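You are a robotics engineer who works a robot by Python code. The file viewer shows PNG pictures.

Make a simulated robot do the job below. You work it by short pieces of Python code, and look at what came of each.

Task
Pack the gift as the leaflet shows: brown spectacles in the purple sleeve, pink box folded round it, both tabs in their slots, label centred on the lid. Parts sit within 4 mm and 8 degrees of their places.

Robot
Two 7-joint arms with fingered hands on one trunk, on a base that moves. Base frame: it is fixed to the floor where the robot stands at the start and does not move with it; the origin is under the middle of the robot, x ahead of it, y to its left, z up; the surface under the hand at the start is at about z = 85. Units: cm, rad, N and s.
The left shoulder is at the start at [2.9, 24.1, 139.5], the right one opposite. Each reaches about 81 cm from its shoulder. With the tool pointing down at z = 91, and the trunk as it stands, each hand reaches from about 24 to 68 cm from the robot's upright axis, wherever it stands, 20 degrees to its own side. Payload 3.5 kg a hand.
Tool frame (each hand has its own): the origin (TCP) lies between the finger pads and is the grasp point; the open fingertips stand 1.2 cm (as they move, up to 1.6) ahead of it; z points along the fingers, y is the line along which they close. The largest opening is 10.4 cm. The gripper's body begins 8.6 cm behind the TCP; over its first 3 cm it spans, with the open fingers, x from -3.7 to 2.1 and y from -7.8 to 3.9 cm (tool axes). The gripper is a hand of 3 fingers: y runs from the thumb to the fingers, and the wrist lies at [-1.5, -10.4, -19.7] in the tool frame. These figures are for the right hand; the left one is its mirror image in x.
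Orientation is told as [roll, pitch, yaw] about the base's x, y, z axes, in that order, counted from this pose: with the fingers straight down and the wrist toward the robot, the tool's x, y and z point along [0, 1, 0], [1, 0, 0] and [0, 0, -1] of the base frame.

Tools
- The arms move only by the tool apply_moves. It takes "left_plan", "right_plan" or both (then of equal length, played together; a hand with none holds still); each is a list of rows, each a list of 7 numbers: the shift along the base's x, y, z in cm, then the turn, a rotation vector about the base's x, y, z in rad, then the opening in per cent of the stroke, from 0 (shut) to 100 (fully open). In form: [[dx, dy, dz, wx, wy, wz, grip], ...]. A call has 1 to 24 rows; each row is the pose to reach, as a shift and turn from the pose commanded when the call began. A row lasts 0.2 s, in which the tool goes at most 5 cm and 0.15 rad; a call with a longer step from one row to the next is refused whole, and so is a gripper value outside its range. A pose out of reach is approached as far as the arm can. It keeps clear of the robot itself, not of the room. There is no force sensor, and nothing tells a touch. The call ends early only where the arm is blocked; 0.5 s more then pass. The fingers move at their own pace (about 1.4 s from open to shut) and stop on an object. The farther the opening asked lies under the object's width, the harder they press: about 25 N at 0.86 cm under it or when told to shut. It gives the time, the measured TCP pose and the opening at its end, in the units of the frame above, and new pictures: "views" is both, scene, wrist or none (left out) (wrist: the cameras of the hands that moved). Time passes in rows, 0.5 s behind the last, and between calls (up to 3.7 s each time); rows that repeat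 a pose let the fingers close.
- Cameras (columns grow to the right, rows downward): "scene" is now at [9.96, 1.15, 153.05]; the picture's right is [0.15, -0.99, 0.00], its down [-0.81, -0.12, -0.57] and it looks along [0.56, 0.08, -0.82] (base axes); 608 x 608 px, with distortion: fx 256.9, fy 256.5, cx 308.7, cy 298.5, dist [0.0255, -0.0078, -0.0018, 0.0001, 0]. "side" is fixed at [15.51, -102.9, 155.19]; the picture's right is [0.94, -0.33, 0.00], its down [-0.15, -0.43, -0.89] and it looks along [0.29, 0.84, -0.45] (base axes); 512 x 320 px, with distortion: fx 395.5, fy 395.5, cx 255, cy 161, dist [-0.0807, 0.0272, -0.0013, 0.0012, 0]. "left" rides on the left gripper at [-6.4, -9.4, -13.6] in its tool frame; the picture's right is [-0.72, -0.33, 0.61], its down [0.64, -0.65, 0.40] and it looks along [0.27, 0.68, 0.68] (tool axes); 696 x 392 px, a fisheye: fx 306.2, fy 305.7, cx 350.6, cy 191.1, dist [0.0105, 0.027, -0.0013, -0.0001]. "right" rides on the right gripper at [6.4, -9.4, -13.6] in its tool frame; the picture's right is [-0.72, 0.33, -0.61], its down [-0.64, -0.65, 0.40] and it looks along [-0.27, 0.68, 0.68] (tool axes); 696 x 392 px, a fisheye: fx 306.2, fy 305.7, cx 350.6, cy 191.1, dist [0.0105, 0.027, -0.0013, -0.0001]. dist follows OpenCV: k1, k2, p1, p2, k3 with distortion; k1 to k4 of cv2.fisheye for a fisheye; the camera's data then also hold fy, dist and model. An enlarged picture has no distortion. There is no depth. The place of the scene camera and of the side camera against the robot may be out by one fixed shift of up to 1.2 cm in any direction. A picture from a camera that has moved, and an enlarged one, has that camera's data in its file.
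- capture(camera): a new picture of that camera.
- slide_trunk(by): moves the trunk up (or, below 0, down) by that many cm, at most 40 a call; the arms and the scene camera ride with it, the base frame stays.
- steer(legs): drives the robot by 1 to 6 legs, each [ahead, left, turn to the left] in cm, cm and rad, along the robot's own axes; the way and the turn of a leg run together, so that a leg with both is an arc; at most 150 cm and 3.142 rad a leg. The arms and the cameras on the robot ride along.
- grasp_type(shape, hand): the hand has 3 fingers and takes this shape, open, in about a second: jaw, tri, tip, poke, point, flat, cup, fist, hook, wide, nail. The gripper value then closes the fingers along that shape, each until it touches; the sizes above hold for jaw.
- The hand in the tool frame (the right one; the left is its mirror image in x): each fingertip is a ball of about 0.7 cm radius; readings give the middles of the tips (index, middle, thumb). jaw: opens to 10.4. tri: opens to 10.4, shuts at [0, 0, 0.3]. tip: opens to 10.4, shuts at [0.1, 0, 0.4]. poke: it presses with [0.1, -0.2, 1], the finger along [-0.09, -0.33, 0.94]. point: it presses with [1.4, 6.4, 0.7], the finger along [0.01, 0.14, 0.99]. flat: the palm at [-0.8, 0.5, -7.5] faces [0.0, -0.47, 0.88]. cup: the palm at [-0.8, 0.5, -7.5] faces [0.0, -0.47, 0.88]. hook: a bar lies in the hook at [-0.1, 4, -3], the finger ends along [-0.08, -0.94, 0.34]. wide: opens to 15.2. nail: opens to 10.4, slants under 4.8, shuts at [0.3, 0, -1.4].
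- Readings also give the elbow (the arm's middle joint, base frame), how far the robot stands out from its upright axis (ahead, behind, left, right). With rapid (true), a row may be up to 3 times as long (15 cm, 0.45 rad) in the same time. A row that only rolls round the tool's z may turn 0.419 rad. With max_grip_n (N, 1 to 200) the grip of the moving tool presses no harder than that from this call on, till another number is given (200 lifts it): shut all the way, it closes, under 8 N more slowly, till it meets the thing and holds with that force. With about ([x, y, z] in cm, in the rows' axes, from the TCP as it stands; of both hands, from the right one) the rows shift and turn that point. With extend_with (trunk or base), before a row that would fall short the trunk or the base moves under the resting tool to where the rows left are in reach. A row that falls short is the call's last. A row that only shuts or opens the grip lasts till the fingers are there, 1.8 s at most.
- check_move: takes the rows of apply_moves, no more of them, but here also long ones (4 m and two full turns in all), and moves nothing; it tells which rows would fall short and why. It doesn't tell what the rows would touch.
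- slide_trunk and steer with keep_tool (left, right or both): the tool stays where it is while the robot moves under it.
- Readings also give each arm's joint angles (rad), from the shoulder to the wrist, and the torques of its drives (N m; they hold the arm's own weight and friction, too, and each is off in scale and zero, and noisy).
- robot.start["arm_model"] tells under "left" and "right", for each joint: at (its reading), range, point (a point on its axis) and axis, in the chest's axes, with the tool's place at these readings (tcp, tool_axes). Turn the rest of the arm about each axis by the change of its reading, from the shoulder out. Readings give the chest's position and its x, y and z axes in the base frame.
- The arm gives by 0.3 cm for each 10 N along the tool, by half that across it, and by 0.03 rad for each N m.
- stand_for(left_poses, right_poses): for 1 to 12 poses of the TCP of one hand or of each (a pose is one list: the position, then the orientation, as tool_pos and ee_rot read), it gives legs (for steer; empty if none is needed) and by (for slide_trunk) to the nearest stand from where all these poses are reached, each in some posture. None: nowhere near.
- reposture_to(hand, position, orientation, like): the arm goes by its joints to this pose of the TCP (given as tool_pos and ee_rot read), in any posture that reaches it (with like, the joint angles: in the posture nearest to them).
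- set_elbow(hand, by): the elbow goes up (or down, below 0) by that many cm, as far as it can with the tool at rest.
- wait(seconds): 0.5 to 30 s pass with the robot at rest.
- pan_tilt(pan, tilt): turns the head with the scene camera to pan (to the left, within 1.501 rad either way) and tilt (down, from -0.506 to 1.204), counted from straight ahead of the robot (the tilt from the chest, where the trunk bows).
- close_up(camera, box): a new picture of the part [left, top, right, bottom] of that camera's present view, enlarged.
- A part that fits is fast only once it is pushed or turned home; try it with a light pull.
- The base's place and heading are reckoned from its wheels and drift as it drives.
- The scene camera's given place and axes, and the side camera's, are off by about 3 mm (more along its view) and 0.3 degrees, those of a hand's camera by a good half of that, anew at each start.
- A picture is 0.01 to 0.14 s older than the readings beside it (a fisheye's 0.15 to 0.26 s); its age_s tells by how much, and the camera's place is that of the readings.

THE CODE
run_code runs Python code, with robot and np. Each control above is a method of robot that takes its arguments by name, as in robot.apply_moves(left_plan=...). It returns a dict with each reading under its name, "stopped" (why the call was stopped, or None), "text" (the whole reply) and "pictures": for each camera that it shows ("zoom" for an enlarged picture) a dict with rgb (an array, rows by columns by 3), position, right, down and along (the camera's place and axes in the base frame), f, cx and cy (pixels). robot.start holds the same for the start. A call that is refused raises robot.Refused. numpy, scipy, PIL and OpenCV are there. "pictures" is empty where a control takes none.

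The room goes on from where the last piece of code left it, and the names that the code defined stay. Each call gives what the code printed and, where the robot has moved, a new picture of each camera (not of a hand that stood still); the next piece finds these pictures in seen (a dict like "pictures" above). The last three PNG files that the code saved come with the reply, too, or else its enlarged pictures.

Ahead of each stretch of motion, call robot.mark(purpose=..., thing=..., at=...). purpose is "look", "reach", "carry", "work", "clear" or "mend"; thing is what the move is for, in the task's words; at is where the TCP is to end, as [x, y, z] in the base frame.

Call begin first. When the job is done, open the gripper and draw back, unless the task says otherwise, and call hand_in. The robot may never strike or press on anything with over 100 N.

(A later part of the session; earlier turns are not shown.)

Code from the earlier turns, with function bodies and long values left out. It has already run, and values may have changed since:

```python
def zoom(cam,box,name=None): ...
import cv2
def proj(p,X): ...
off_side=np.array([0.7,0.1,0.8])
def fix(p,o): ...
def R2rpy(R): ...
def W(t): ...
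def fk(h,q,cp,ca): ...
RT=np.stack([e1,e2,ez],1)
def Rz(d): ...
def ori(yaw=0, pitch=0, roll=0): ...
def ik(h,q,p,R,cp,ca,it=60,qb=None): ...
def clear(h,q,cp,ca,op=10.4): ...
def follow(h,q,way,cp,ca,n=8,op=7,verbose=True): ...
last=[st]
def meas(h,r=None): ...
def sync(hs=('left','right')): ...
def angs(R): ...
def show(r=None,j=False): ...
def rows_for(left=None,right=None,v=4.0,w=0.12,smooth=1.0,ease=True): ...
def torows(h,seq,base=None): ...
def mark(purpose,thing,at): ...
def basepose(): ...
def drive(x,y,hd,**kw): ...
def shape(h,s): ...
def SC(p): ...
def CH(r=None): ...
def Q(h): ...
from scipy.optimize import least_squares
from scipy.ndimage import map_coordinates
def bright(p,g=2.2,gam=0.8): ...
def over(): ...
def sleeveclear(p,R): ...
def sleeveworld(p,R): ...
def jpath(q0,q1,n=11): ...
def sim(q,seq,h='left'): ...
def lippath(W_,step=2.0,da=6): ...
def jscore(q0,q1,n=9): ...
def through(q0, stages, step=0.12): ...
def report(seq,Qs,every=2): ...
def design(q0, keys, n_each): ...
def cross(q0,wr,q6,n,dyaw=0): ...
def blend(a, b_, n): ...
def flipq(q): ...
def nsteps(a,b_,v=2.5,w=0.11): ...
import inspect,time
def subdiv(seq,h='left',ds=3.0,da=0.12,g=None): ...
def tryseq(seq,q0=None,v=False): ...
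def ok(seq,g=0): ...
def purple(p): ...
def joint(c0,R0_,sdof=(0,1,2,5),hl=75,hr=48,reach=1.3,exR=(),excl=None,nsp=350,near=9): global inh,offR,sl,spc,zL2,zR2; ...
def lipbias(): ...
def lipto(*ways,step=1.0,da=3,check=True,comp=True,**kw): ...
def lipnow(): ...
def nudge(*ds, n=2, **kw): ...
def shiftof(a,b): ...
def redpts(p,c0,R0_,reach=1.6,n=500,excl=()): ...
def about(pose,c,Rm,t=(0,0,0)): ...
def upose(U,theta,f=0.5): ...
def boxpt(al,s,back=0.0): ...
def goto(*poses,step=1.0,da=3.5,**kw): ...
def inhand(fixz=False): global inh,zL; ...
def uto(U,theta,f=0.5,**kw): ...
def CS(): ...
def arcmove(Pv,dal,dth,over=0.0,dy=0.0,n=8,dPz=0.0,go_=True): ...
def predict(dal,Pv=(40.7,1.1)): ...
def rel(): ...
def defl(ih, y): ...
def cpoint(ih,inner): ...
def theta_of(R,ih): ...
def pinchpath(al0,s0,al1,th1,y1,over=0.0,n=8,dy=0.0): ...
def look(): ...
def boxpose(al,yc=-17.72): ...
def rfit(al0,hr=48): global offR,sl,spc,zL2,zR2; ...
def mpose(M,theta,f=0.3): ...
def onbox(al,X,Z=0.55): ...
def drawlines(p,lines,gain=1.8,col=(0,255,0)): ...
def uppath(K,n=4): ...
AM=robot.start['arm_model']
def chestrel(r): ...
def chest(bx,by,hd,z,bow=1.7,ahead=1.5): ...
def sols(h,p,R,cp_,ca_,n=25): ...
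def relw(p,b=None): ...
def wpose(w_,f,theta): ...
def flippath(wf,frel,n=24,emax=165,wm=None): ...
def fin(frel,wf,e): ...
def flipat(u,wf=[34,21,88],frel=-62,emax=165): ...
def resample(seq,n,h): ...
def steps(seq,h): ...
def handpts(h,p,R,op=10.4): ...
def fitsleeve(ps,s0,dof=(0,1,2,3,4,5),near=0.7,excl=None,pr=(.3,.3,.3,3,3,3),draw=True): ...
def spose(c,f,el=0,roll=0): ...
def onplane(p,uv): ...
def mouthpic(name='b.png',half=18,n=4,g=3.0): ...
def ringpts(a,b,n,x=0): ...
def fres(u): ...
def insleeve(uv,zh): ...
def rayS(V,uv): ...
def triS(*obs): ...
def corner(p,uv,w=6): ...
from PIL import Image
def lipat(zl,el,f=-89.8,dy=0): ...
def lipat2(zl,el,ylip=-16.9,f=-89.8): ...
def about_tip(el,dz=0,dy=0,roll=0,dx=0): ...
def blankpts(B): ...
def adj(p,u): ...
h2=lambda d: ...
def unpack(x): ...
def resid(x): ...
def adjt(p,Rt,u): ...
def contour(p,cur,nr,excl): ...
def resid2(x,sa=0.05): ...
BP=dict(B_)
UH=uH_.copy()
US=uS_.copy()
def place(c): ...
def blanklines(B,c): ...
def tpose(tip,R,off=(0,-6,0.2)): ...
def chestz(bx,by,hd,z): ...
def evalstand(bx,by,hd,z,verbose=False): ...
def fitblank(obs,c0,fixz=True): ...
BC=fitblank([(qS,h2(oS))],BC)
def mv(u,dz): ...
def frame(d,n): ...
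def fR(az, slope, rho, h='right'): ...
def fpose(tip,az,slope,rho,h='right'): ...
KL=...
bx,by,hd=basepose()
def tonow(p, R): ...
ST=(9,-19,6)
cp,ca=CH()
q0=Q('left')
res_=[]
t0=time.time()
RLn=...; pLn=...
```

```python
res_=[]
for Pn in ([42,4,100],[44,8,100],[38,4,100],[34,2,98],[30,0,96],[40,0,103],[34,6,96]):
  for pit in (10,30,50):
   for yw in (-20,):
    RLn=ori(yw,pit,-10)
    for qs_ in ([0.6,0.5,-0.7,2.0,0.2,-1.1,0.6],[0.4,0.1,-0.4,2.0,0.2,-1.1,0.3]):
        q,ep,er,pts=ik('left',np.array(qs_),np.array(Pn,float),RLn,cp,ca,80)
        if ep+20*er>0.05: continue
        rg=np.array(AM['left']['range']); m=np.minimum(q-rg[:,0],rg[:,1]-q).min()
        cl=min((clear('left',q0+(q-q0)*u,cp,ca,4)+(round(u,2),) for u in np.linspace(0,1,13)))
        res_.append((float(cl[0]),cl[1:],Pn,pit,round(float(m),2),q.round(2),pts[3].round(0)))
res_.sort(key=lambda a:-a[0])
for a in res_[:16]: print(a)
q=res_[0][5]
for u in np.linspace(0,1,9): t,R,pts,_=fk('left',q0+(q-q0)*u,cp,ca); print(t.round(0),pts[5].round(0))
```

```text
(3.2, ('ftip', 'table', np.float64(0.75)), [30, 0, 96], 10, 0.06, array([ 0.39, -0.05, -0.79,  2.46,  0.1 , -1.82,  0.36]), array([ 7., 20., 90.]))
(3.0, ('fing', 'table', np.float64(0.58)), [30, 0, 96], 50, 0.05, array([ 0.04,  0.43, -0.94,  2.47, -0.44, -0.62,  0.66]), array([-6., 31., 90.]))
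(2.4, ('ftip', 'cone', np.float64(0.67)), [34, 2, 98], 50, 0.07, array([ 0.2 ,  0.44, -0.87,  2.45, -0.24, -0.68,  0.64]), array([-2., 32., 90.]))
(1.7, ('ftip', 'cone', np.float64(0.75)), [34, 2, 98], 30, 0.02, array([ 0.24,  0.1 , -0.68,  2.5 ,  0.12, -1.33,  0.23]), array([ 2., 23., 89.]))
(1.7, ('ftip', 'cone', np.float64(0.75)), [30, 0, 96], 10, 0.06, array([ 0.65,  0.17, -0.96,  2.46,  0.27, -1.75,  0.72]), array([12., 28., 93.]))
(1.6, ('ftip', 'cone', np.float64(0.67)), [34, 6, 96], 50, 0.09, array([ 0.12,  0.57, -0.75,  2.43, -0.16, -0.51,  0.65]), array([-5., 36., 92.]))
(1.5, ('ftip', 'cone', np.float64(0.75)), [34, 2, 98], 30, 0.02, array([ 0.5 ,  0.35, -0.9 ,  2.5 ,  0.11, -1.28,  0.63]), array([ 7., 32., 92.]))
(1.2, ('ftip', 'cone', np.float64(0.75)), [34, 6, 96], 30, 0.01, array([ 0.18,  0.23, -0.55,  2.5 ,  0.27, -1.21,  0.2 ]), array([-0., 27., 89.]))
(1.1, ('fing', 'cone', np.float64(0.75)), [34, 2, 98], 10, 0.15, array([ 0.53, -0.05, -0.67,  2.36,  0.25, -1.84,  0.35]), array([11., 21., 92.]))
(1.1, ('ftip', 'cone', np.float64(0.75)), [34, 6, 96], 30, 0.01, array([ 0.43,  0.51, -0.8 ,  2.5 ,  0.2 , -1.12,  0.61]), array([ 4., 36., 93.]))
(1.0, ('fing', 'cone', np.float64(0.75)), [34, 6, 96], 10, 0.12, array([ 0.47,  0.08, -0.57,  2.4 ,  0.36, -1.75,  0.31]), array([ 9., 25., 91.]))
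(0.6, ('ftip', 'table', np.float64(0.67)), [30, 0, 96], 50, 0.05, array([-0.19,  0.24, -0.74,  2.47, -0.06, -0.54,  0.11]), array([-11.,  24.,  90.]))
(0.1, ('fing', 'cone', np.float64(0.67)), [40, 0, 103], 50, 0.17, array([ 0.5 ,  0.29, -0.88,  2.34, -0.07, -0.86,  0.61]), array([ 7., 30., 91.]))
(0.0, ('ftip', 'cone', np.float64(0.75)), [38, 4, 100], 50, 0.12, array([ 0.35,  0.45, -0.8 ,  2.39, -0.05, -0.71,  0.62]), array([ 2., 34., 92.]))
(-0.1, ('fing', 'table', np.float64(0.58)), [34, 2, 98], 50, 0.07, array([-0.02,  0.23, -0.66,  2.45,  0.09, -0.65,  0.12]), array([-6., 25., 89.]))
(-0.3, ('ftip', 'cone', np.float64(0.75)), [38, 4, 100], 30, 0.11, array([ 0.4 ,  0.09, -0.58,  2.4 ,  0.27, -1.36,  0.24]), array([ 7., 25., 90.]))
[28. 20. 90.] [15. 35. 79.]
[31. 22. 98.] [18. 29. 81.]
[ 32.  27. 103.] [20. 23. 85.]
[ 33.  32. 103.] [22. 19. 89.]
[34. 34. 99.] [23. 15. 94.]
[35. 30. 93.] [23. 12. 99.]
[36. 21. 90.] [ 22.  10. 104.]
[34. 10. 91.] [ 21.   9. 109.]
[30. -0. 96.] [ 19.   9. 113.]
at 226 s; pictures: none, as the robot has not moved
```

```python
cp0,ca0=CH(); bx,by,hd=basepose()
def chest_at(x,y,h_):
    d=Rz(h_-hd); return np.array([x,y,0])+d@(cp0-[bx,by,0]),(d@ca0.T).T
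for ST in ((9,-22,6),(9,-22,0),(11,-24,8)):
    cp,ca=chest_at(*ST); print(ST)
    for P_,R_ in KL[:3]:
        best=[]
        for q3 in (-0.3,-0.6,-0.9):
            q,ep,er,pts=ik('left',np.array([0.7,0.35,q3,1.6,0.8,-1.0,0.2]),np.array(P_,float),R_,cp,ca,80)
            best.append((q.round(2),pts[3].round(0),float(clear('left',q,cp,ca,5)[0]),clear('left',q,cp,ca,5)[1:]))
        for b in best[::2]: print('   ',b)
cp,ca=chest_at(-3,-22,6); res_=[]
for Pn in ([42,-2,99],[44,-2,101],[40,-4,99],[40,-8,101]):
  for pit in (15,30):
    RLn=ori(-10,pit,-15)
    for qs_ in ([0.6,0.5,-0.7,2.0,0.2,-1.1,0.6],[0.4,0.1,-0.4,2.0,0.2,-1.1,0.3]):
        q,ep,er,pts=ik('left',np.array(qs_),np.array(Pn,float),RLn,cp,ca,80)
        if ep+20*er>0.05: continue
        m=np.minimum(q-rg[:,0],rg[:,1]-q).min()
        cl=min((clear('left',q0+(q-q0)*u,cp,ca,4)+(round(u,2),) for u in np.linspace(0,1,13)))
        res_.append((float(cl[0]),cl[1:],Pn,pit,round(float(m),2),q.round(2),pts[3].round(0)))
res_.sort(key=lambda a:-a[0])
for a in res_[:10]: print(a)
```

```text
(9, -22, 6)
    (array([ 0.56,  0.36, -0.42,  1.83,  0.53, -1.1 ,  0.32]), array([27., 14., 93.]), 1.7, ('ttip', 'table'))
    (array([ 0.68,  0.54, -0.65,  1.83,  0.58, -0.98,  0.54]), array([28., 18., 97.]), 1.7, ('ttip', 'table'))
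    (array([ 0.89,  0.53, -0.59,  1.34,  1.23, -1.31, -0.79]), array([ 32.,  19., 100.]), -0.2, ('fore', 'cone'))
    (array([ 1.  ,  0.63, -0.84,  1.34,  1.4 , -1.16, -0.75]), array([ 33.,  21., 103.]), -0.9, ('fore', 'cone'))
    (array([ 0.92,  0.5 , -0.59,  1.52,  1.23, -1.33, -0.61]), array([ 33.,  18., 101.]), 3.1, ('fore', 'cone'))
    (array([ 1.03,  0.61, -0.81,  1.52,  1.37, -1.18, -0.56]), array([ 33.,  21., 104.]), 2.4, ('fore', 'cone'))
(9, -22, 0)
    (array([ 0.45,  0.46, -0.31,  1.94,  0.54, -1.1 ,  0.37]), array([27., 15., 93.]), 1.7, ('ttip', 'table'))
    (array([ 0.57,  0.67, -0.56,  1.94,  0.56, -0.97,  0.62]), array([29., 20., 97.]), 1.7, ('ttip', 'table'))
    (array([ 0.76,  0.67, -0.49,  1.47,  1.26, -1.29, -0.74]), array([ 33.,  20., 100.]), -0.7, ('fore', 'cone'))
    (array([ 0.9 ,  0.81, -0.78,  1.47,  1.43, -1.12, -0.7 ]), array([ 33.,  23., 104.]), -1.5, ('fore', 'cone'))
    (array([ 0.8 ,  0.64, -0.48,  1.65,  1.25, -1.32, -0.56]), array([ 34.,  19., 100.]), 2.5, ('fore', 'cone'))
    (array([ 0.93,  0.78, -0.75,  1.65,  1.39, -1.14, -0.51]), array([ 34.,  22., 104.]), 1.9, ('fore', 'cone'))
(11, -24, 8)
    (array([ 0.53,  0.38, -0.41,  1.87,  0.57, -1.1 ,  0.29]), array([26., 13., 93.]), 1.7, ('ttip', 'table'))
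    (array([ 0.65,  0.57, -0.64,  1.87,  0.61, -0.97,  0.51]), array([27., 18., 97.]), 1.7, ('ttip', 'table'))
    (array([ 0.87,  0.55, -0.59,  1.38,  1.25, -1.32, -0.81]), array([ 32.,  18., 100.]), -0.0, ('fore', 'cone'))
    (array([ 0.98,  0.66, -0.84,  1.38,  1.42, -1.17, -0.77]), array([ 32.,  20., 103.]), -0.7, ('fore', 'cone'))
    (array([ 0.89,  0.53, -0.58,  1.56,  1.25, -1.34, -0.62]), array([ 33.,  17., 100.]), 3.3, ('fore', 'cone'))
    (array([ 1.01,  0.64, -0.81,  1.56,  1.39, -1.18, -0.58]), array([ 33.,  20., 104.]), 2.6, ('fore', 'cone'))
(1.9, ('fing', 'cone', np.float64(0.58)), [40, -8, 101], 15, 0.06, array([ 0.53,  0.15, -0.27,  2.46,  0.42, -1.79,  0.42]), array([15.,  8., 92.]))
(0.6, ('ftip', 'cone', np.float64(0.58)), [40, -8, 101], 15, 0.06, array([ 0.69,  0.53, -0.51,  2.46,  0.58, -1.59,  0.8 ]), array([16., 18., 97.]))
(-0.4, ('ftip', 'cone', np.float64(0.67)), [40, -4, 99], 15, 0.07, array([ 0.43,  0.28, -0.15,  2.45,  0.56, -1.67,  0.38]), array([12., 12., 91.]))
(-0.9, ('ftip', 'cone', np.float64(0.58)), [42, -2, 99], 30, 0.07, array([ 0.36,  0.84, -0.38,  2.44,  0.48, -0.95,  0.75]), array([ 6., 25., 99.]))
(-1.2, ('ftip', 'cone', np.float64(0.67)), [42, -2, 99], 15, 0.15, array([ 0.47,  0.33, -0.11,  2.36,  0.62, -1.62,  0.34]), array([12., 13., 92.]))
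(-1.2, ('fing', 'cone', np.float64(0.67)), [44, -2, 101], 15, 0.22, array([ 0.58,  0.3 , -0.12,  2.29,  0.63, -1.67,  0.34]), array([15., 13., 93.]))
(-1.2, ('fing', 'cone', np.float64(0.58)), [40, -4, 99], 15, 0.07, array([ 0.58,  0.7 , -0.43,  2.45,  0.67, -1.4 ,  0.76]), array([12., 23., 98.]))
(-1.3, ('fing', 'cone', np.float64(0.58)), [44, -2, 101], 30, 0.12, array([ 0.48,  0.8 , -0.39,  2.39,  0.56, -1.02,  0.71]), array([ 9., 25., 99.]))
(-1.4, ('fing', 'cone', np.float64(0.58)), [42, -2, 99], 30, 0.07, array([ 0.23,  0.41, -0.09,  2.44,  0.58, -1.2 ,  0.28]), array([ 6., 15., 91.]))
(-1.7, ('fing', 'cone', np.float64(0.58)), [44, -2, 101], 30, 0.12, array([ 0.35,  0.38, -0.1 ,  2.39,  0.59, -1.28,  0.28]), array([ 9., 15., 92.]))
at 226 s; pictures: none, as the robot has not moved
```

```python
res_=[]
for B1 in ((-3,-22,6),(-7,-22,6),(-4,-22,-6)):
 cp,ca=chest_at(*B1); d_=Rz(B1[2]-6)
 for Pf in ([54,-12,101],[56,-16,101],[52,-16,100],[58,-10,101]):
  Pn=np.array([B1[0],B1[1],0])+d_@(np.array(Pf)-[9,-22,0])
  for pit in (15,35):
    RLn=d_@ori(-15,pit,-15)
    q,ep,er,pts=ik('left',np.array([0.5,0.2,-0.5,2.0,0.2,-1.1,0.4]),Pn,RLn,cp,ca,80)
    if ep+20*er>0.05: continue
    m=np.minimum(q-rg[:,0],rg[:,1]-q).min()
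    cl=min((clear('left',q0+(q-q0)*u,cp,ca,4)+(round(u,2),) for u in np.linspace(0,1,13)))
    res_.append((float(cl[0]),cl[1:],B1,Pf,Pn.round(0),pit,round(float(m),2),q.round(2),pts[3].round(0)))
res_.sort(key=lambda a:-a[0])
for a in res_[:14]: print(a)
```

```text
(3.4, ('ftip', 'cone', np.float64(0.58)), (-7, -22, 6), [54, -12, 101], array([ 38., -12., 101.]), 15, 0.18, array([ 0.64,  0.2 , -0.43,  2.33,  0.47, -1.69,  0.5 ]), array([14.,  9., 94.]))
(3.2, ('ttip', 'disp', np.float64(0.92)), (-7, -22, 6), [54, -12, 101], array([ 38., -12., 101.]), 35, 0.06, array([ 0.36,  0.31, -0.44,  2.45,  0.3 , -1.18,  0.42]), array([ 6., 12., 91.]))
(2.8, ('ttip', 'disp', np.float64(0.92)), (-3, -22, 6), [54, -12, 101], array([ 42., -12., 101.]), 35, 0.06, array([ 0.36,  0.31, -0.44,  2.45,  0.3 , -1.18,  0.42]), array([10., 12., 91.]))
(2.7, ('ttip', 'disp', np.float64(0.92)), (-7, -22, 6), [56, -16, 101], array([ 40., -16., 101.]), 15, 0.29, array([ 0.69,  0.09, -0.51,  2.22,  0.36, -1.67,  0.5 ]), array([15.,  6., 94.]))
(2.7, ('ttip', 'disp', np.float64(0.92)), (-7, -22, 6), [52, -16, 100], array([ 36., -16., 100.]), 15, 0.15, array([ 0.59,  0.1 , -0.55,  2.37,  0.3 , -1.71,  0.53]), array([13.,  6., 92.]))
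(2.5, ('ftip', 'cone', np.float64(0.58)), (-7, -22, 6), [58, -10, 101], array([ 42., -10., 101.]), 35, 0.2, array([ 0.45,  0.35, -0.39,  2.31,  0.42, -1.11,  0.38]), array([ 8., 13., 92.]))
(2.1, ('wrist', 'table', np.float64(0.33)), (-3, -22, 6), [56, -16, 101], array([ 44., -16., 101.]), 15, 0.29, array([ 0.69,  0.09, -0.51,  2.22,  0.36, -1.67,  0.5 ]), array([19.,  6., 94.]))
(2.1, ('ttip', 'disp', np.float64(0.92)), (-3, -22, 6), [52, -16, 100], array([ 40., -16., 100.]), 15, 0.15, array([ 0.59,  0.1 , -0.55,  2.37,  0.3 , -1.71,  0.53]), array([17.,  6., 92.]))
(1.9, ('ttip', 'disp', np.float64(0.92)), (-3, -22, 6), [56, -16, 101], array([ 44., -16., 101.]), 35, 0.17, array([ 0.43,  0.19, -0.54,  2.35,  0.18, -1.2 ,  0.43]), array([12.,  8., 91.]))
(1.9, ('ttip', 'disp', np.float64(0.92)), (-7, -22, 6), [56, -16, 101], array([ 40., -16., 101.]), 35, 0.17, array([ 0.43,  0.19, -0.54,  2.35,  0.18, -1.2 ,  0.43]), array([ 8.,  8., 91.]))
(1.8, ('ttip', 'disp', np.float64(0.92)), (-7, -22, 6), [52, -16, 100], array([ 36., -16., 100.]), 35, 0.04, array([ 0.31,  0.22, -0.58,  2.47,  0.11, -1.2 ,  0.44]), array([ 4.,  9., 90.]))
(1.1, ('ttip', 'disp', np.float64(0.92)), (-3, -22, 6), [52, -16, 100], array([ 40., -16., 100.]), 35, 0.04, array([ 0.31,  0.22, -0.58,  2.47,  0.11, -1.2 ,  0.44]), array([ 8.,  9., 90.]))
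(1.1, ('ftip', 'cone', np.float64(0.5)), (-3, -22, 6), [58, -10, 101], array([ 46., -10., 101.]), 35, 0.2, array([ 0.45,  0.35, -0.39,  2.31,  0.42, -1.11,  0.38]), array([12., 13., 92.]))
(0.9, ('fing', 'cone', np.float64(0.58)), (-7, -22, 6), [58, -10, 101], array([ 42., -10., 101.]), 15, 0.33, array([ 0.7 ,  0.24, -0.38,  2.19,  0.55, -1.59,  0.44]), array([15., 11., 95.]))
at 226 s; pictures: none, as the robot has not moved
```

```python
res_=[]
for B1 in ((-10,-24,-5),(-9,-24,-12),(-12,-22,0)):
 cp,ca=chest_at(*B1); d_=Rz(B1[2]-6)
 for Pf in ([58,-8,100],[58,-10,101],[60,-6,99]):
  Pn=np.array([B1[0],B1[1],0])+d_@(np.array(Pf)-[9,-22,0])
  for pit in (20,):
    RLn=d_@ori(-15,pit,-15)
    q,ep,er,pts=ik('left',np.array([0.5,0.2,-0.5,2.0,0.2,-1.1,0.4]),Pn,RLn,cp,ca,80)
    if ep+20*er>0.05: continue
    m=np.minimum(q-rg[:,0],rg[:,1]-q).min()
    cl=min((clear('left',q0+(q-q0)*u,cp,ca,4)+(round(u,2),) for u in np.linspace(0,1,25)))
    res_.append((float(cl[0]),cl[1:],B1,Pf,Pn.round(0),pit,round(float(m),2),q.round(2),pts[3].round(0)))
res_.sort(key=lambda a:-a[0])
for a in res_[:14]: print(a)
```

```text
(2.5, ('ftip', 'disp', np.float64(0.88)), (-12, -22, 0), [58, -10, 101], array([ 38., -15., 101.]), 20, 0.28, array([ 0.64,  0.27, -0.38,  2.23,  0.52, -1.49,  0.43]), array([12.,  9., 94.]))
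(2.4, ('ttip', 'disp', np.float64(0.92)), (-12, -22, 0), [58, -8, 100], array([ 38., -13., 100.]), 20, 0.28, array([ 0.6 ,  0.33, -0.35,  2.23,  0.57, -1.43,  0.41]), array([10., 11., 94.]))
(1.9, ('ftip', 'disp', np.float64(0.92)), (-12, -22, 0), [60, -6, 99], array([ 40., -11.,  99.]), 20, 0.37, array([ 0.61,  0.38, -0.32,  2.14,  0.64, -1.35,  0.36]), array([10., 13., 94.]))
(0.6, ('ttip', 'disp', np.float64(0.83)), (-10, -24, -5), [58, -10, 101], array([ 40., -22., 101.]), 20, 0.28, array([ 0.64,  0.27, -0.38,  2.23,  0.52, -1.49,  0.43]), array([16.,  5., 94.]))
(0.3, ('ttip', 'disp', np.float64(0.88)), (-10, -24, -5), [58, -8, 100], array([ 41., -20., 100.]), 20, 0.28, array([ 0.6 ,  0.33, -0.35,  2.23,  0.57, -1.43,  0.41]), array([15.,  7., 94.]))
(-0.3, ('ttip', 'disp', np.float64(0.88)), (-10, -24, -5), [60, -6, 99], array([ 43., -18.,  99.]), 20, 0.37, array([ 0.61,  0.38, -0.32,  2.14,  0.64, -1.35,  0.36]), array([15.,  9., 94.]))
(-1.2, ('wrist', 'disp', np.float64(0.46)), (-9, -24, -12), [58, -8, 100], array([ 42., -26., 100.]), 20, 0.28, array([ 0.6 ,  0.33, -0.35,  2.23,  0.57, -1.43,  0.41]), array([20.,  4., 94.]))
(-1.2, ('wrist', 'disp', np.float64(0.46)), (-9, -24, -12), [58, -10, 101], array([ 41., -28., 101.]), 20, 0.28, array([ 0.64,  0.27, -0.38,  2.23,  0.52, -1.49,  0.43]), array([21.,  2., 94.]))
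(-1.8, ('wrist', 'disp', np.float64(0.5)), (-9, -24, -12), [60, -6, 99], array([ 44., -25.,  99.]), 20, 0.37, array([ 0.61,  0.38, -0.32,  2.14,  0.64, -1.35,  0.36]), array([20.,  5., 94.]))
at 226 s; pictures: none, as the robot has not moved
```

```python
print(evalstand(11.5,-22,8,126.5,True))
cp,ca=chestz(bx,by,hd,126.8); pL_,RL_=meas('left'); q0b,ep,er,_=ik('left',q0,pL_+[0,0,8],RL_,cp,ca); print(q0b,ep)
res_=[]
for Pn in ([40,4,106],[42,6,106],[38,6,104],[40,8,102],[36,2,102]):
  for pit in (20,40):
    RLn=ori(-8,pit,-15)
    q,ep,er,pts=ik('left',np.array([0.5,0.2,-0.5,2.0,0.2,-1.1,0.4]),np.array(Pn,float),RLn,cp,ca,80)
    if ep+20*er>0.05: continue
    m=np.minimum(q-rg[:,0],rg[:,1]-q).min()
    cl=min((clear('left',q0b+(q-q0b)*u,cp,ca,4)+(round(u,2),) for u in np.linspace(0,1,25)))
    res_.append((float(cl[0]),cl[1:],Pn,pit,round(float(m),2),q.round(2),pts[3].round(0)))
res_.sort(key=lambda a:-a[0])
for a in res_[:14]: print(a)
```

```text
right 0 [ 0.25  0.31 -0.09  1.46  1.43 -1.18  1.09] err 0.00 elb [ 29. -53.  98.] wr [ 57. -48.  96.] (np.float64(4.6), 'ftip', 'table')
right 1 [ 0.28  0.16 -0.22  1.47  1.26 -1.06  1.2 ] err 0.00 elb [ 29. -48.  97.] wr [ 56. -39.  96.] (np.float64(1.4), 'fing', 'table')
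right 2 [ 0.25  0.26 -0.12  1.39  1.41 -1.13  1.04] err 0.00 elb [ 29. -51.  98.] wr [ 56. -46.  94.] (np.float64(3.1), 'ftip', 'table')
right 3 [ 0.32  0.27 -0.35  1.8   0.87 -1.17  1.48] err 0.00 elb [ 31. -51.  98.] wr [ 54. -37. 105.] (np.float64(4.2), 'ftip', 'table')
right 4 [ 0.56  0.24 -0.81  1.62  0.15 -0.91  0.99] err 0.00 elb [ 36. -48. 100.] wr [ 53. -26. 103.] (np.float64(1.1), 'ttip', 'table')
right 5 [ 0.65  0.22 -0.36  0.86  1.6  -1.02  0.88] err 0.00 elb [ 39. -48. 102.] wr [ 65. -42.  94.] (np.float64(9.0), 'thumb', 'table')
right 6 [ 0.59  0.44 -0.58  1.67  1.14 -1.04  1.42] err 0.00 elb [ 37. -54. 103.] wr [ 59. -37. 108.] (np.float64(8.6), 'ttip', 'disp')
right 7 [ 0.71  0.37 -1.03  1.73  0.28 -0.95  1.01] err 0.00 elb [ 40. -51. 103.] wr [ 52. -26. 106.] (np.float64(0.9), 'thumb', 'disp')
left 0 [ 0.61  0.55 -0.83  1.67  0.52 -0.72  0.58] err 0.00 elb [ 27.  18. 104.] wr [ 51.   4. 104.] (np.float64(0.7), 'ttip', 'table')
left 1 [ 1.02  0.6  -1.19  1.16  1.61 -0.89 -0.92] err 0.00 elb [ 33.  20. 111.] wr [ 59.  13. 104.] (np.float64(-0.5), 'ttip', 'table')
left 2 [ 1.06  0.64 -1.19  1.4   1.54 -0.86 -0.68] err 0.00 elb [ 33.  21. 112.] wr [ 58.   9. 109.] (np.float64(2.9), 'fore', 'cone')
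left 3 [ 0.06  0.38 -0.5   1.84 -0.27 -0.43  0.61] err 0.00 elb [14. 12. 98.] wr [40.  2. 96.] (np.float64(-1.5), 'cam', 'disp')
left 4 [-0.07  0.24 -0.38  1.82 -0.45 -0.18  0.62] err 0.00 elb [11.  8. 97.] wr [38.  1. 94.] (np.float64(-1.1), 'thumb', 'table')
[(np.float64(0.0), np.float64(0.56), np.float64(0.86)), (np.float64(0.0), np.float64(0.64), np.float64(1.16))]
[ 0.19  0.83 -0.94  1.51 -2.73 -1.31 -2.8 ] 0.0008392225197739479
(4.6, ('ftip', 'cone', np.float64(0.71)), [36, 2, 102], 40, 0.19, array([ 0.04,  0.18, -0.72,  2.32, -0.15, -0.81,  0.43]), array([-4., 24., 97.]))
(4.1, ('ftip', 'cone', np.float64(0.79)), [36, 2, 102], 20, 0.19, array([ 0.3 ,  0.09, -0.73,  2.32,  0.05, -1.39,  0.49]), array([ 4., 23., 97.]))
(3.7, ('ftip', 'cone', np.float64(0.75)), [38, 6, 104], 40, 0.17, array([ 0.14,  0.25, -0.61,  2.35,  0.04, -0.87,  0.4 ]), array([-2., 27., 97.]))
(3.5, ('ftip', 'cone', np.float64(0.79)), [38, 6, 104], 20, 0.2, array([ 0.4 ,  0.16, -0.6 ,  2.32,  0.22, -1.42,  0.47]), array([ 6., 26., 99.]))
(3.0, ('ftip', 'cone', np.float64(0.75)), [40, 4, 106], 40, 0.21, array([ 0.24,  0.16, -0.65,  2.3 ,  0.01, -0.95,  0.41]), array([ 2., 25., 97.]))
(2.5, ('ftip', 'cone', np.float64(0.79)), [40, 4, 106], 20, 0.27, array([ 0.49,  0.07, -0.63,  2.24,  0.2 , -1.48,  0.49]), array([  9.,  24., 100.]))
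(1.6, ('ftip', 'cone', np.float64(0.79)), [40, 8, 102], 40, 0.27, array([ 0.16,  0.29, -0.56,  2.25,  0.13, -0.76,  0.37]), array([-2., 28., 97.]))
(1.5, ('ftip', 'cone', np.float64(0.79)), [42, 6, 106], 40, 0.27, array([ 0.29,  0.2 , -0.6 ,  2.25,  0.11, -0.92,  0.39]), array([ 3., 27., 98.]))
(1.5, ('ftip', 'cone', np.float64(0.83)), [40, 8, 102], 20, 0.28, array([ 0.39,  0.21, -0.56,  2.23,  0.29, -1.31,  0.43]), array([ 6., 28., 99.]))
(1.3, ('ftip', 'cone', np.float64(0.79)), [42, 6, 106], 20, 0.33, array([ 0.53,  0.11, -0.58,  2.18,  0.28, -1.44,  0.46]), array([ 10.,  26., 100.]))
at 226 s; pictures: none, as the robot has not moved
```

```python
Pn=np.array([35,1,102.]); RLn=ori(-8,38,-15)
mark('reach','purple sleeve (to hold it down)',Pn)
r=robot.slide_trunk(by=8); last[0]=r; sync(); show(j=True)
cp,ca=CH(); q0b=Q('left')
q,ep,er,pts=ik('left',np.array([0.15,0.2,-0.7,2.3,-0.1,-0.9,0.45]),Pn,RLn,cp,ca,80)
cl=min((clear('left',q0b+(q-q0b)*u,cp,ca,4.4)+(round(u,2),) for u in np.linspace(0,1,25))); print(q,ep,cl)
if cl[0]>4 and ep<0.05:
    r=robot.reposture_to(hand='left',position=[float(x) for x in W(Pn)],orientation=[float(x) for x in R2rpy(RT@RLn)],like=[float(x) for x in q]); last[0]=r; sync(); show(j=True)
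```

```text
t 228.0 stopped None base [-3.4  -4.38] 14.4 chest z 126.68
  left [28.43 20.35 97.46] [ 51.91  86.92 -96.2 ] w 4.37 err [0. 0. 0.] 0.000 elb [ -7.08  40.06 103.65]
     q [ 0.09  0.76 -0.76  1.5  -2.86 -1.27 -2.7 ] tq [ 5.2   5.59  3.56  3.57  0.32 -0.56  0.04] tips [[-0.58, 2.86, 0.32], [1.12, 2.9, 0.37], [0.05, -2.91, 0.2]]
  right [ 64.26 -10.8  101.76] [4.47 0.29 0.06] w 9.64 err [0. 0. 0.] 0.000 elb [ 32.93 -28.23 110.54]
     q [ 0.99  0.33 -0.51  1.37  0.32 -1.5   0.55] tq [14.44  1.61  3.11  4.25 -0.22  0.42  0.06] tips [[0.61, 5.81, 0.38], [-1.13, 5.86, 0.38], [0.01, -6.0, 0.17]]
[ 0.06  0.16 -0.76  2.33 -0.18 -0.89  0.46] 1.5780275637635268e-06 (np.float64(5.3), 'ftip', 'cone', np.float64(0.75))
t 233.4 stopped None base [-3.4  -4.38] 14.4 chest z 126.63
  left [ 35.1    0.99 102.03] [ -8.19  37.93 -15.07] w 4.33 err [0. 0. 0.] 0.000 elb [  8.41  36.6  103.99]
     q [ 0.69  0.51 -1.36  2.33 -0.39 -1.11  1.31] tq [ 7.91  0.25  4.29  4.06 -0.63  0.57  0.  ] tips [[-0.58, 2.86, 0.32], [1.12, 2.9, 0.37], [0.05, -2.91, 0.2]]
  right [ 64.24 -10.71 101.88] [4.47 0.34 0.06] w 9.64 err [0. 0. 0.] 0.000 elb [ 32.81 -28.43 110.81]
     q [ 0.99  0.33 -0.51  1.38  0.32 -1.5   0.55] tq [14.18  1.53  3.32  4.06 -0.26  0.54  0.01] tips [[0.61, 5.81, 0.38], [-1.13, 5.86, 0.38], [0.01, -6.0, 0.17]]
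at 234 s; pictures: scene, right, left, side
```

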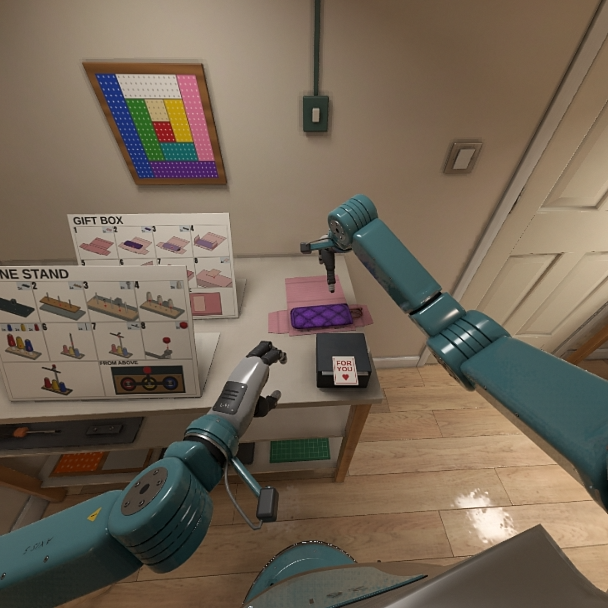

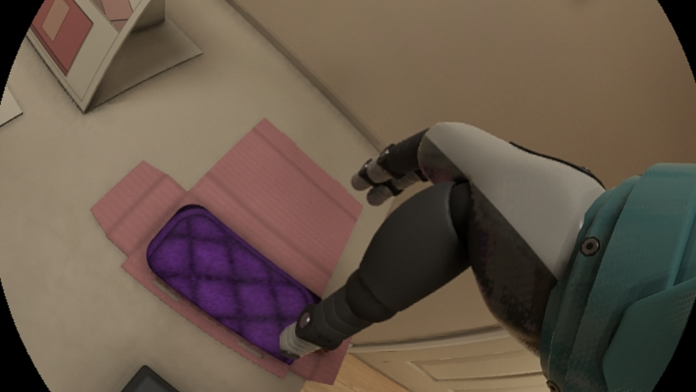

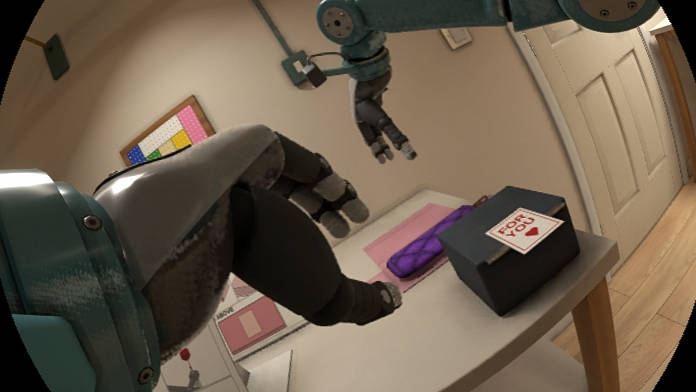

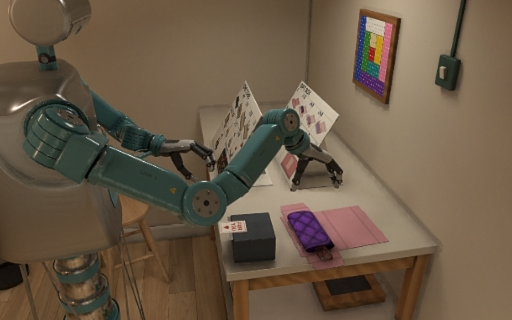

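```python
mark('reach','purple sleeve and pink box',[50,-21,102])
r=drive(11,-22,8); show(j=True)
ps_=SC(robot.capture(camera='scene')['pictures']['scene']); Image.fromarray(ps_['rgb']).resize((1216,1216),Image.LANCZOS).save('a.png')
```

```text
t 236.6 stopped None base [ 10.56 -22.51] 7.9 chest z 126.82
  left [ 49.69 -21.5  102.02] [-14.72  37.93 -14.95] w 4.33 err [0. 0. 0.] 0.000 elb [ 27.34  16.86 104.31]
  right [ 77.41 -36.52 101.82] [-2.   -0.17  0.  ] w 9.64 err [0. 0. 0.] 0.000 elb [ 44.41 -50.43 110.74]
t 236.6 stopped None base [ 10.56 -22.51] 7.9 chest z 126.82
  left [ 49.69 -21.5  102.02] [-14.72  37.93 -14.95] w 4.33 err [0. 0. 0.] 0.000 elb [ 27.34  16.86 104.31]
     q [ 0.69  0.51 -1.36  2.33 -0.39 -1.11  1.3 ] tq [ 7.38 -0.33  4.08  4.12 -0.69  0.45  0.03] tips [[-0.58, 2.86, 0.32], [1.12, 2.9, 0.37], [0.05, -2.91, 0.2]]
  right [ 77.41 -36.52 101.82] [-2.   -0.17  0.  ] w 9.64 err [0. 0. 0.] 0.000 elb [ 44.41 -50.43 110.74]
     q [ 0.99  0.33 -0.51  1.37  0.32 -1.51  0.54] tq [14.18  1.3   3.34  4.22 -0.21  0.52  0.  ] tips [[0.61, 5.81, 0.38], [-1.13, 5.86, 0.38], [0.01, -6.0, 0.17]]
at 238 s; pictures: scene, right, left, side, a.png
```

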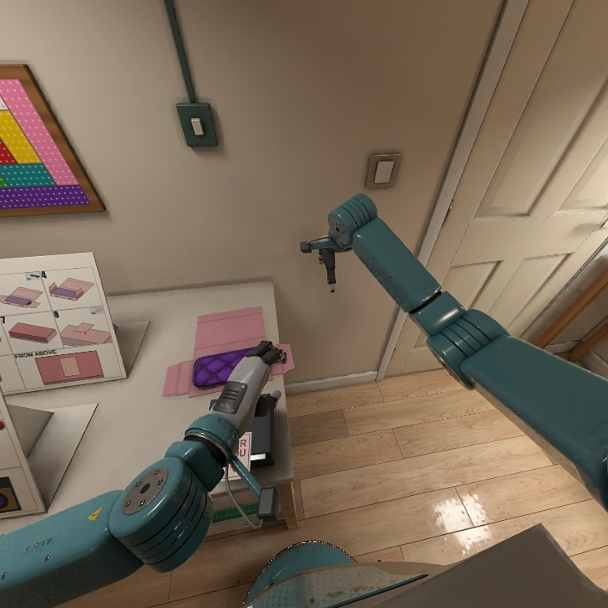

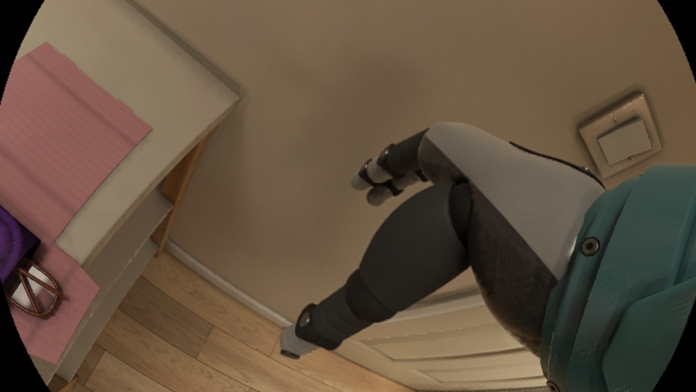

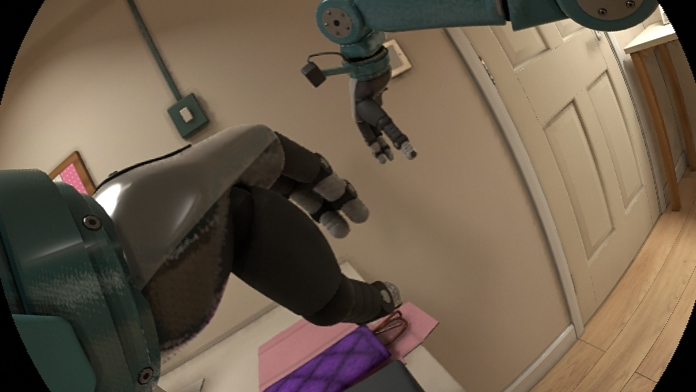

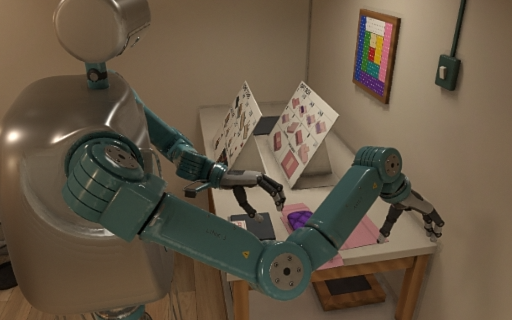

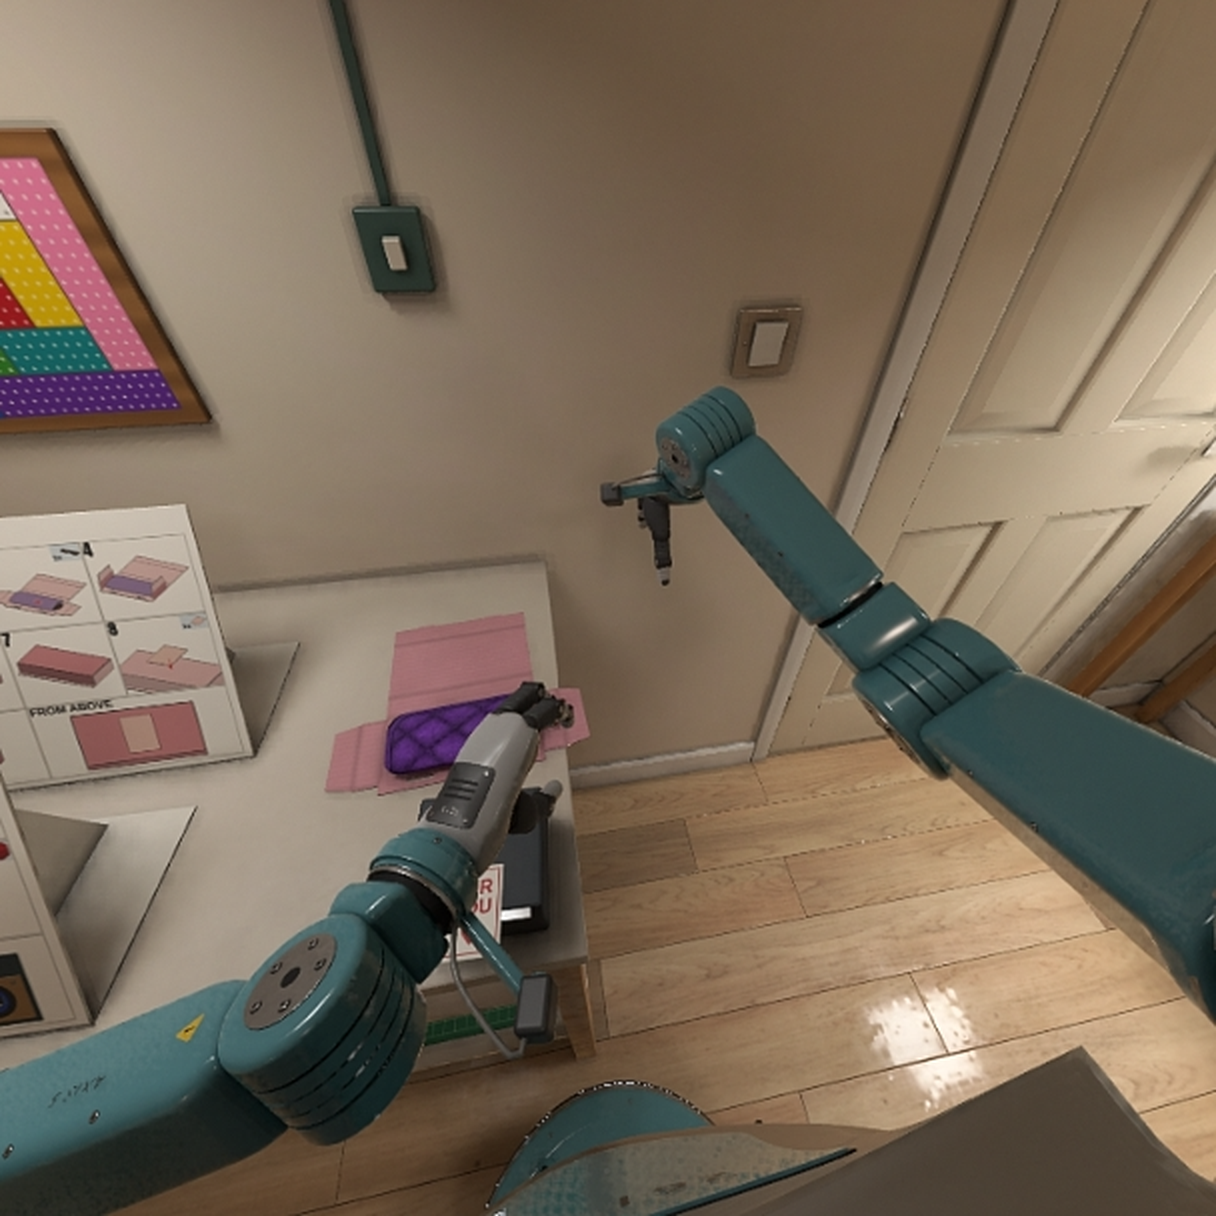

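```python
def pinkness(p):
    lab=cv2.cvtColor(cv2.GaussianBlur(p['rgb'],(0,0),0.8),cv2.COLOR_RGB2LAB).astype(np.float32); a=lab[...,1]-128; b=lab[...,2]-128
    return np.where((b>-4)&(lab[...,0]>45),a-0.35*np.maximum(b-8,0),-5)
def edgeobs(p,segs,rad):
    pk=pinkness(p); H_,W_=pk.shape; out=[]
    for A_,B2,inward in segs:   # model points (table frame); inward: a 3D direction into the card
        n_=max(2,int(np.linalg.norm(B2-A_)/0.5))
        for u in (np.arange(n_)+0.5)/n_:
            X=A_+(B2-A_)*u
            if (W(X)-p['position'])@p['along']<1: continue
            uv,u2,u3=proj(p,W(np.array([X,X+(B2-A_)*1e-2,X+0.1*inward]))); t=(u2-uv)/np.linalg.norm(u2-uv); n=np.array([-t[1],t[0]]); n*=np.sign(n@(u3-uv))
            if not(rad+4<uv[0]<W_-rad-5 and rad+4<uv[1]<H_-rad-5): continue
            s=np.arange(-rad-3,rad+3.01,0.25); v=map_coordinates(pk,[uv[1]+s*n[1],uv[0]+s*n[0]],order=1)
            hi,lo=np.median(v[-10:]),np.median(v[:10])
            if hi<11 or lo>hi-9 or lo<-4.5: continue
            k=np.where(v<(hi+lo)/2)[0].max()
            if k>=len(s)-10 or k<9: continue
            s0_=s[k]+0.25*((hi+lo)/2-v[k])/(v[k+1]-v[k]); out.append((X,uv+s0_*n,n))
    return out
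def outline(c,parts='lip L R far'):
    d=blankpts(BP); Rb=Rz(c[3]); P=lambda k:c[:3]+Rb@d[k]; S=[]
    ch=['lipL','wL0','wLf','flLf','flLb','wLb','wL1','farL','farR','wR1','wRb','flRb','flRf','wRf','wR0','lipR','lipL']
    for a,b in zip(ch[:-1],ch[1:]):
        nm='L' if ('Lf' in a+b or 'Lb' in a+b) else 'R' if ('Rf' in a+b or 'Rb' in a+b) else 'far' if 'far' in a+b else 'lip'
        if nm in parts.split():
            t=P(b)-P(a); S.append((P(a),P(b),np.cross(t,[0,0,1])/np.linalg.norm(t)))
    return S
def autoblank(ps,c0,parts='lip L R far',rads=(1.2,0.3),zprior=0.02,draw='c.png'):
    c=np.array(c0,float)
    for rad in rads:
        O=[]
        for p in ps:
            s_=p['f']/np.linalg.norm(W(c[:3])-p['position']); o=edgeobs(p,outline(c,parts),max(3,rad*s_))
            if len(o): O.append((p,(np.array([k[0] for k in o])-c[:3])@Rz(c[3]),np.array([k[1] for k in o]),np.array([k[2] for k in o]),s_))
        f=lambda u:np.concatenate([((proj(p,W(X@Rz(u[3]).T+u[:3]))-uv)*n).sum(1)/s_*20 for p,X,uv,n,s_ in O]+[[(u[2]-c0[2])/zprior]])
        s=least_squares(f,c,loss='cauchy'); c=s.x
    print('blank',c,'n',[len(o[1]) for o in O],'med res %.2f mm'%(np.median(np.abs(s.fun))/2))
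    if draw: Image.fromarray(np.hstack([np.array(Image.fromarray(drawlines(p,blanklines(BP,c),1.3)).resize((int(p['rgb'].shape[1]*696/p['rgb'].shape[0]),696))) for p in ps])).save(draw)
    return c
def scenepic(X=None,half=72):
    X=BC[:3]+[4,0,0] if X is None else X
    p=SC(robot.capture(camera='scene')['pictures']['scene']); u=proj(p,W(X))[0]
    return adj(SC(zoom('scene',[int(u[0]-half),int(u[1]-half),int(u[0]+half),int(u[1]+half)])),US)
def handpic(h,box): 
    z=zoom(h,box); return adjt(z,meas(h)[1],UH) if h=='right' else z
qS=scenepic(); c1_=autoblank([qS],BC)
z=zoom('scene',[0,255,130,400]); Image.fromarray(bright(z,1.4)).resize((1216,1216),Image.LANCZOS).save('a.png')
```

```text
blank [64.57 -9.37 85.02  3.63] n [190] med res 0.29 mm
at 242 s; pictures: c.png, a.png
```

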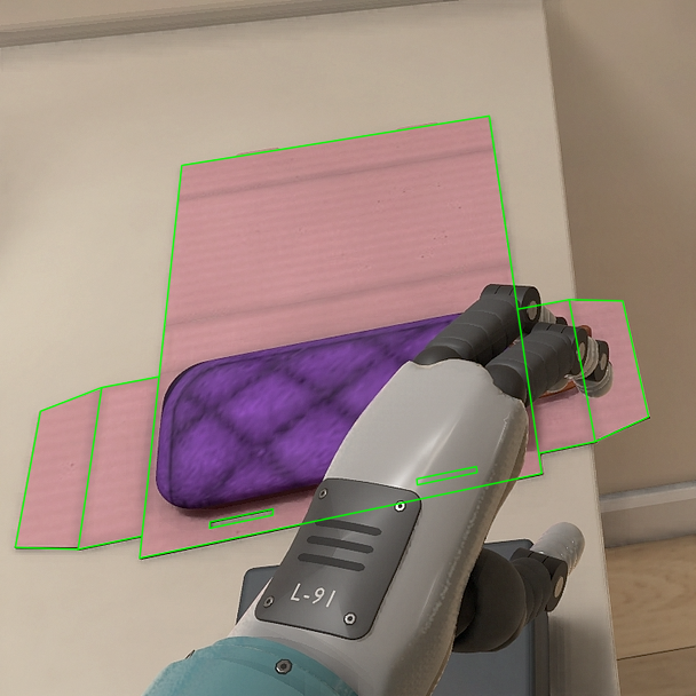

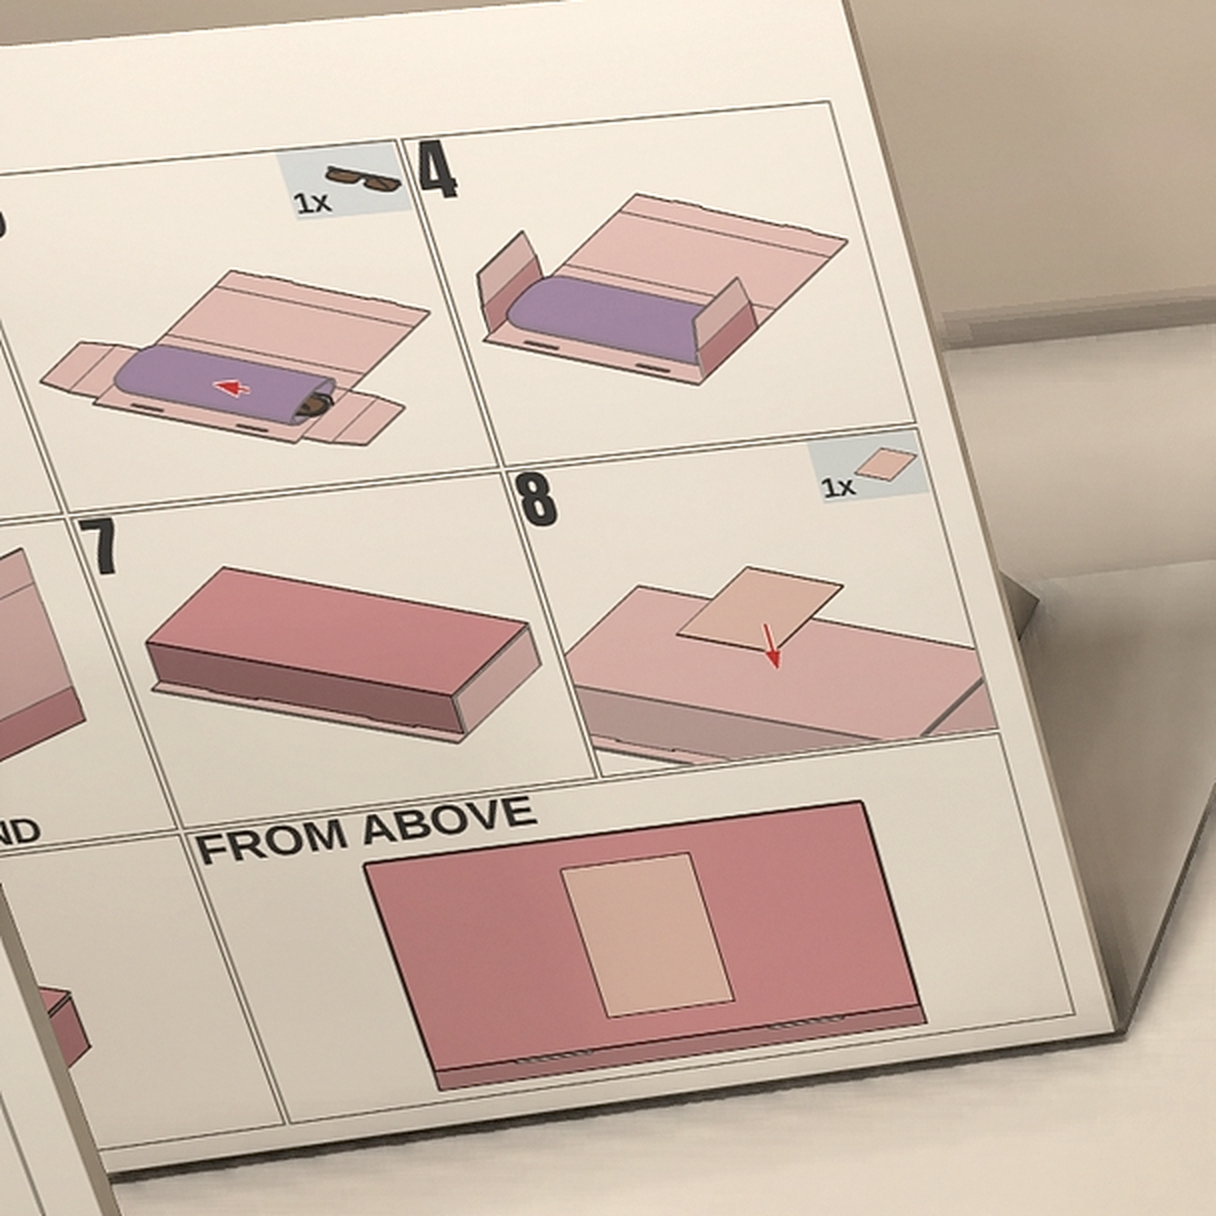

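```python
BC=c1_.copy(); BC[2]=84.96
def B(x,y,z=0): return BC[:3]+Rz(BC[3])@np.array([x,y,z],float)
mark('reach','brown spectacles (push) and purple sleeve (hold)',B(0,-17,1.2))
r=shape('right','point'); sync(('right',))
RLh=ori(-15,0,0); pLh=B(-0.2,3.0,4.4)
pre=fpose(B(0.3,-17.5,1.3),93.6,0,55); mid=fpose(B(6,-23,9),93.6,30,25)
wl=[(np.array([58,-13,98.]),ori(-15,18,-7),28),(pLh+[-0.5,0,2.0],ori(-15,3,0),20),(pLh,RLh,20)]
wr=[mid+(100,),fpose(B(1.3,-19.5,2.5),93.6,5,50)+(100,),pre+(100,)]
cp,ca=CH(); follow('left',Q('left'),[w[:2] for w in wl],cp,ca,op=3); follow('right',Q('right'),[w[:2] for w in wr],cp,ca,op=10.4)
out=rows_for(left=wl,right=wr,v=3.5,w=0.13); print(len(out['left']))
print(robot.check_move(left_plan=torows('left',out['left']),right_plan=torows('right',out['right']))['text'])
p0=fix(robot.capture(camera='side')['pictures']['side'],off_side); u=proj(p0,W(meas('right')[0]+[0,0,3]))[0]
z=zoom('side',[int(u[0]-56),int(u[1]-35),int(u[0]+56),int(u[1]+35)]); Image.fromarray(bright(z,1.8)).resize((1280,800),Image.LANCZOS).save('c.png')
z=zoom('left',[330,40,450,180]); Image.fromarray(bright(z,1.8)).save('b.png')
```

```text
right point 0.0 [[1.34, 6.53, -0.09], [-0.97, -0.8, -5.13], [1.83, 3.3, -2.69]] None
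   left [ 58. -13.  98.] [ 0.98  0.61 -1.29  2.08  0.27 -1.08  1.12] err 0.00 elb [ 31.64  20.08 110.85] clr 4.5 ('ttip', 'disp')
   left [63.68 -6.39 91.36] [ 1.11  0.55 -1.36  1.65  0.61 -1.    0.83] err 0.00 elb [ 34.4   18.79 113.18] clr 4.2 ('ttip', 'disp')
   left [64.18 -6.39 89.36] [ 1.12  0.5  -1.38  1.55  0.67 -0.98  0.78] err 0.00 elb [ 35.08  17.59 112.87] clr 3.7 ('ttip', 'table')
   right [ 65.79 -32.43  95.6 ] [ 0.42  0.25  0.07  1.6   0.95 -1.39  0.77] err 0.00 elb [ 32.59 -51.25 100.09] clr 14.5 ('ttip', 'disp')
   right [ 62.07 -29.62  91.41] [ 0.32  0.12  0.2   1.41  1.15 -1.43  0.95] err 0.00 elb [ 29.6  -48.06  98.3 ] clr 8.0 ('ftip', 'table')
   right [ 61.33 -28.01  90.57] [ 0.32  0.08  0.2   1.35  1.18 -1.44  0.98] err 0.00 elb [ 29.42 -46.97  98.15] clr 5.5 ('ftip', 'table')
17
every row is in reach
left fingertips at the last pose, as now bent (base frame): [[64.8, -17.9, 89.0], [65.5, -16.4, 89.0], [59.6, -15.0, 89.1]]
right fingertips at the last pose, as now bent (base frame): [[61.1, -36.8, 86.1], [54.8, -42.3, 90.1], [59.5, -39.7, 88.7]]
at 244 s; pictures: scene, right, side, c.png, b.png
```

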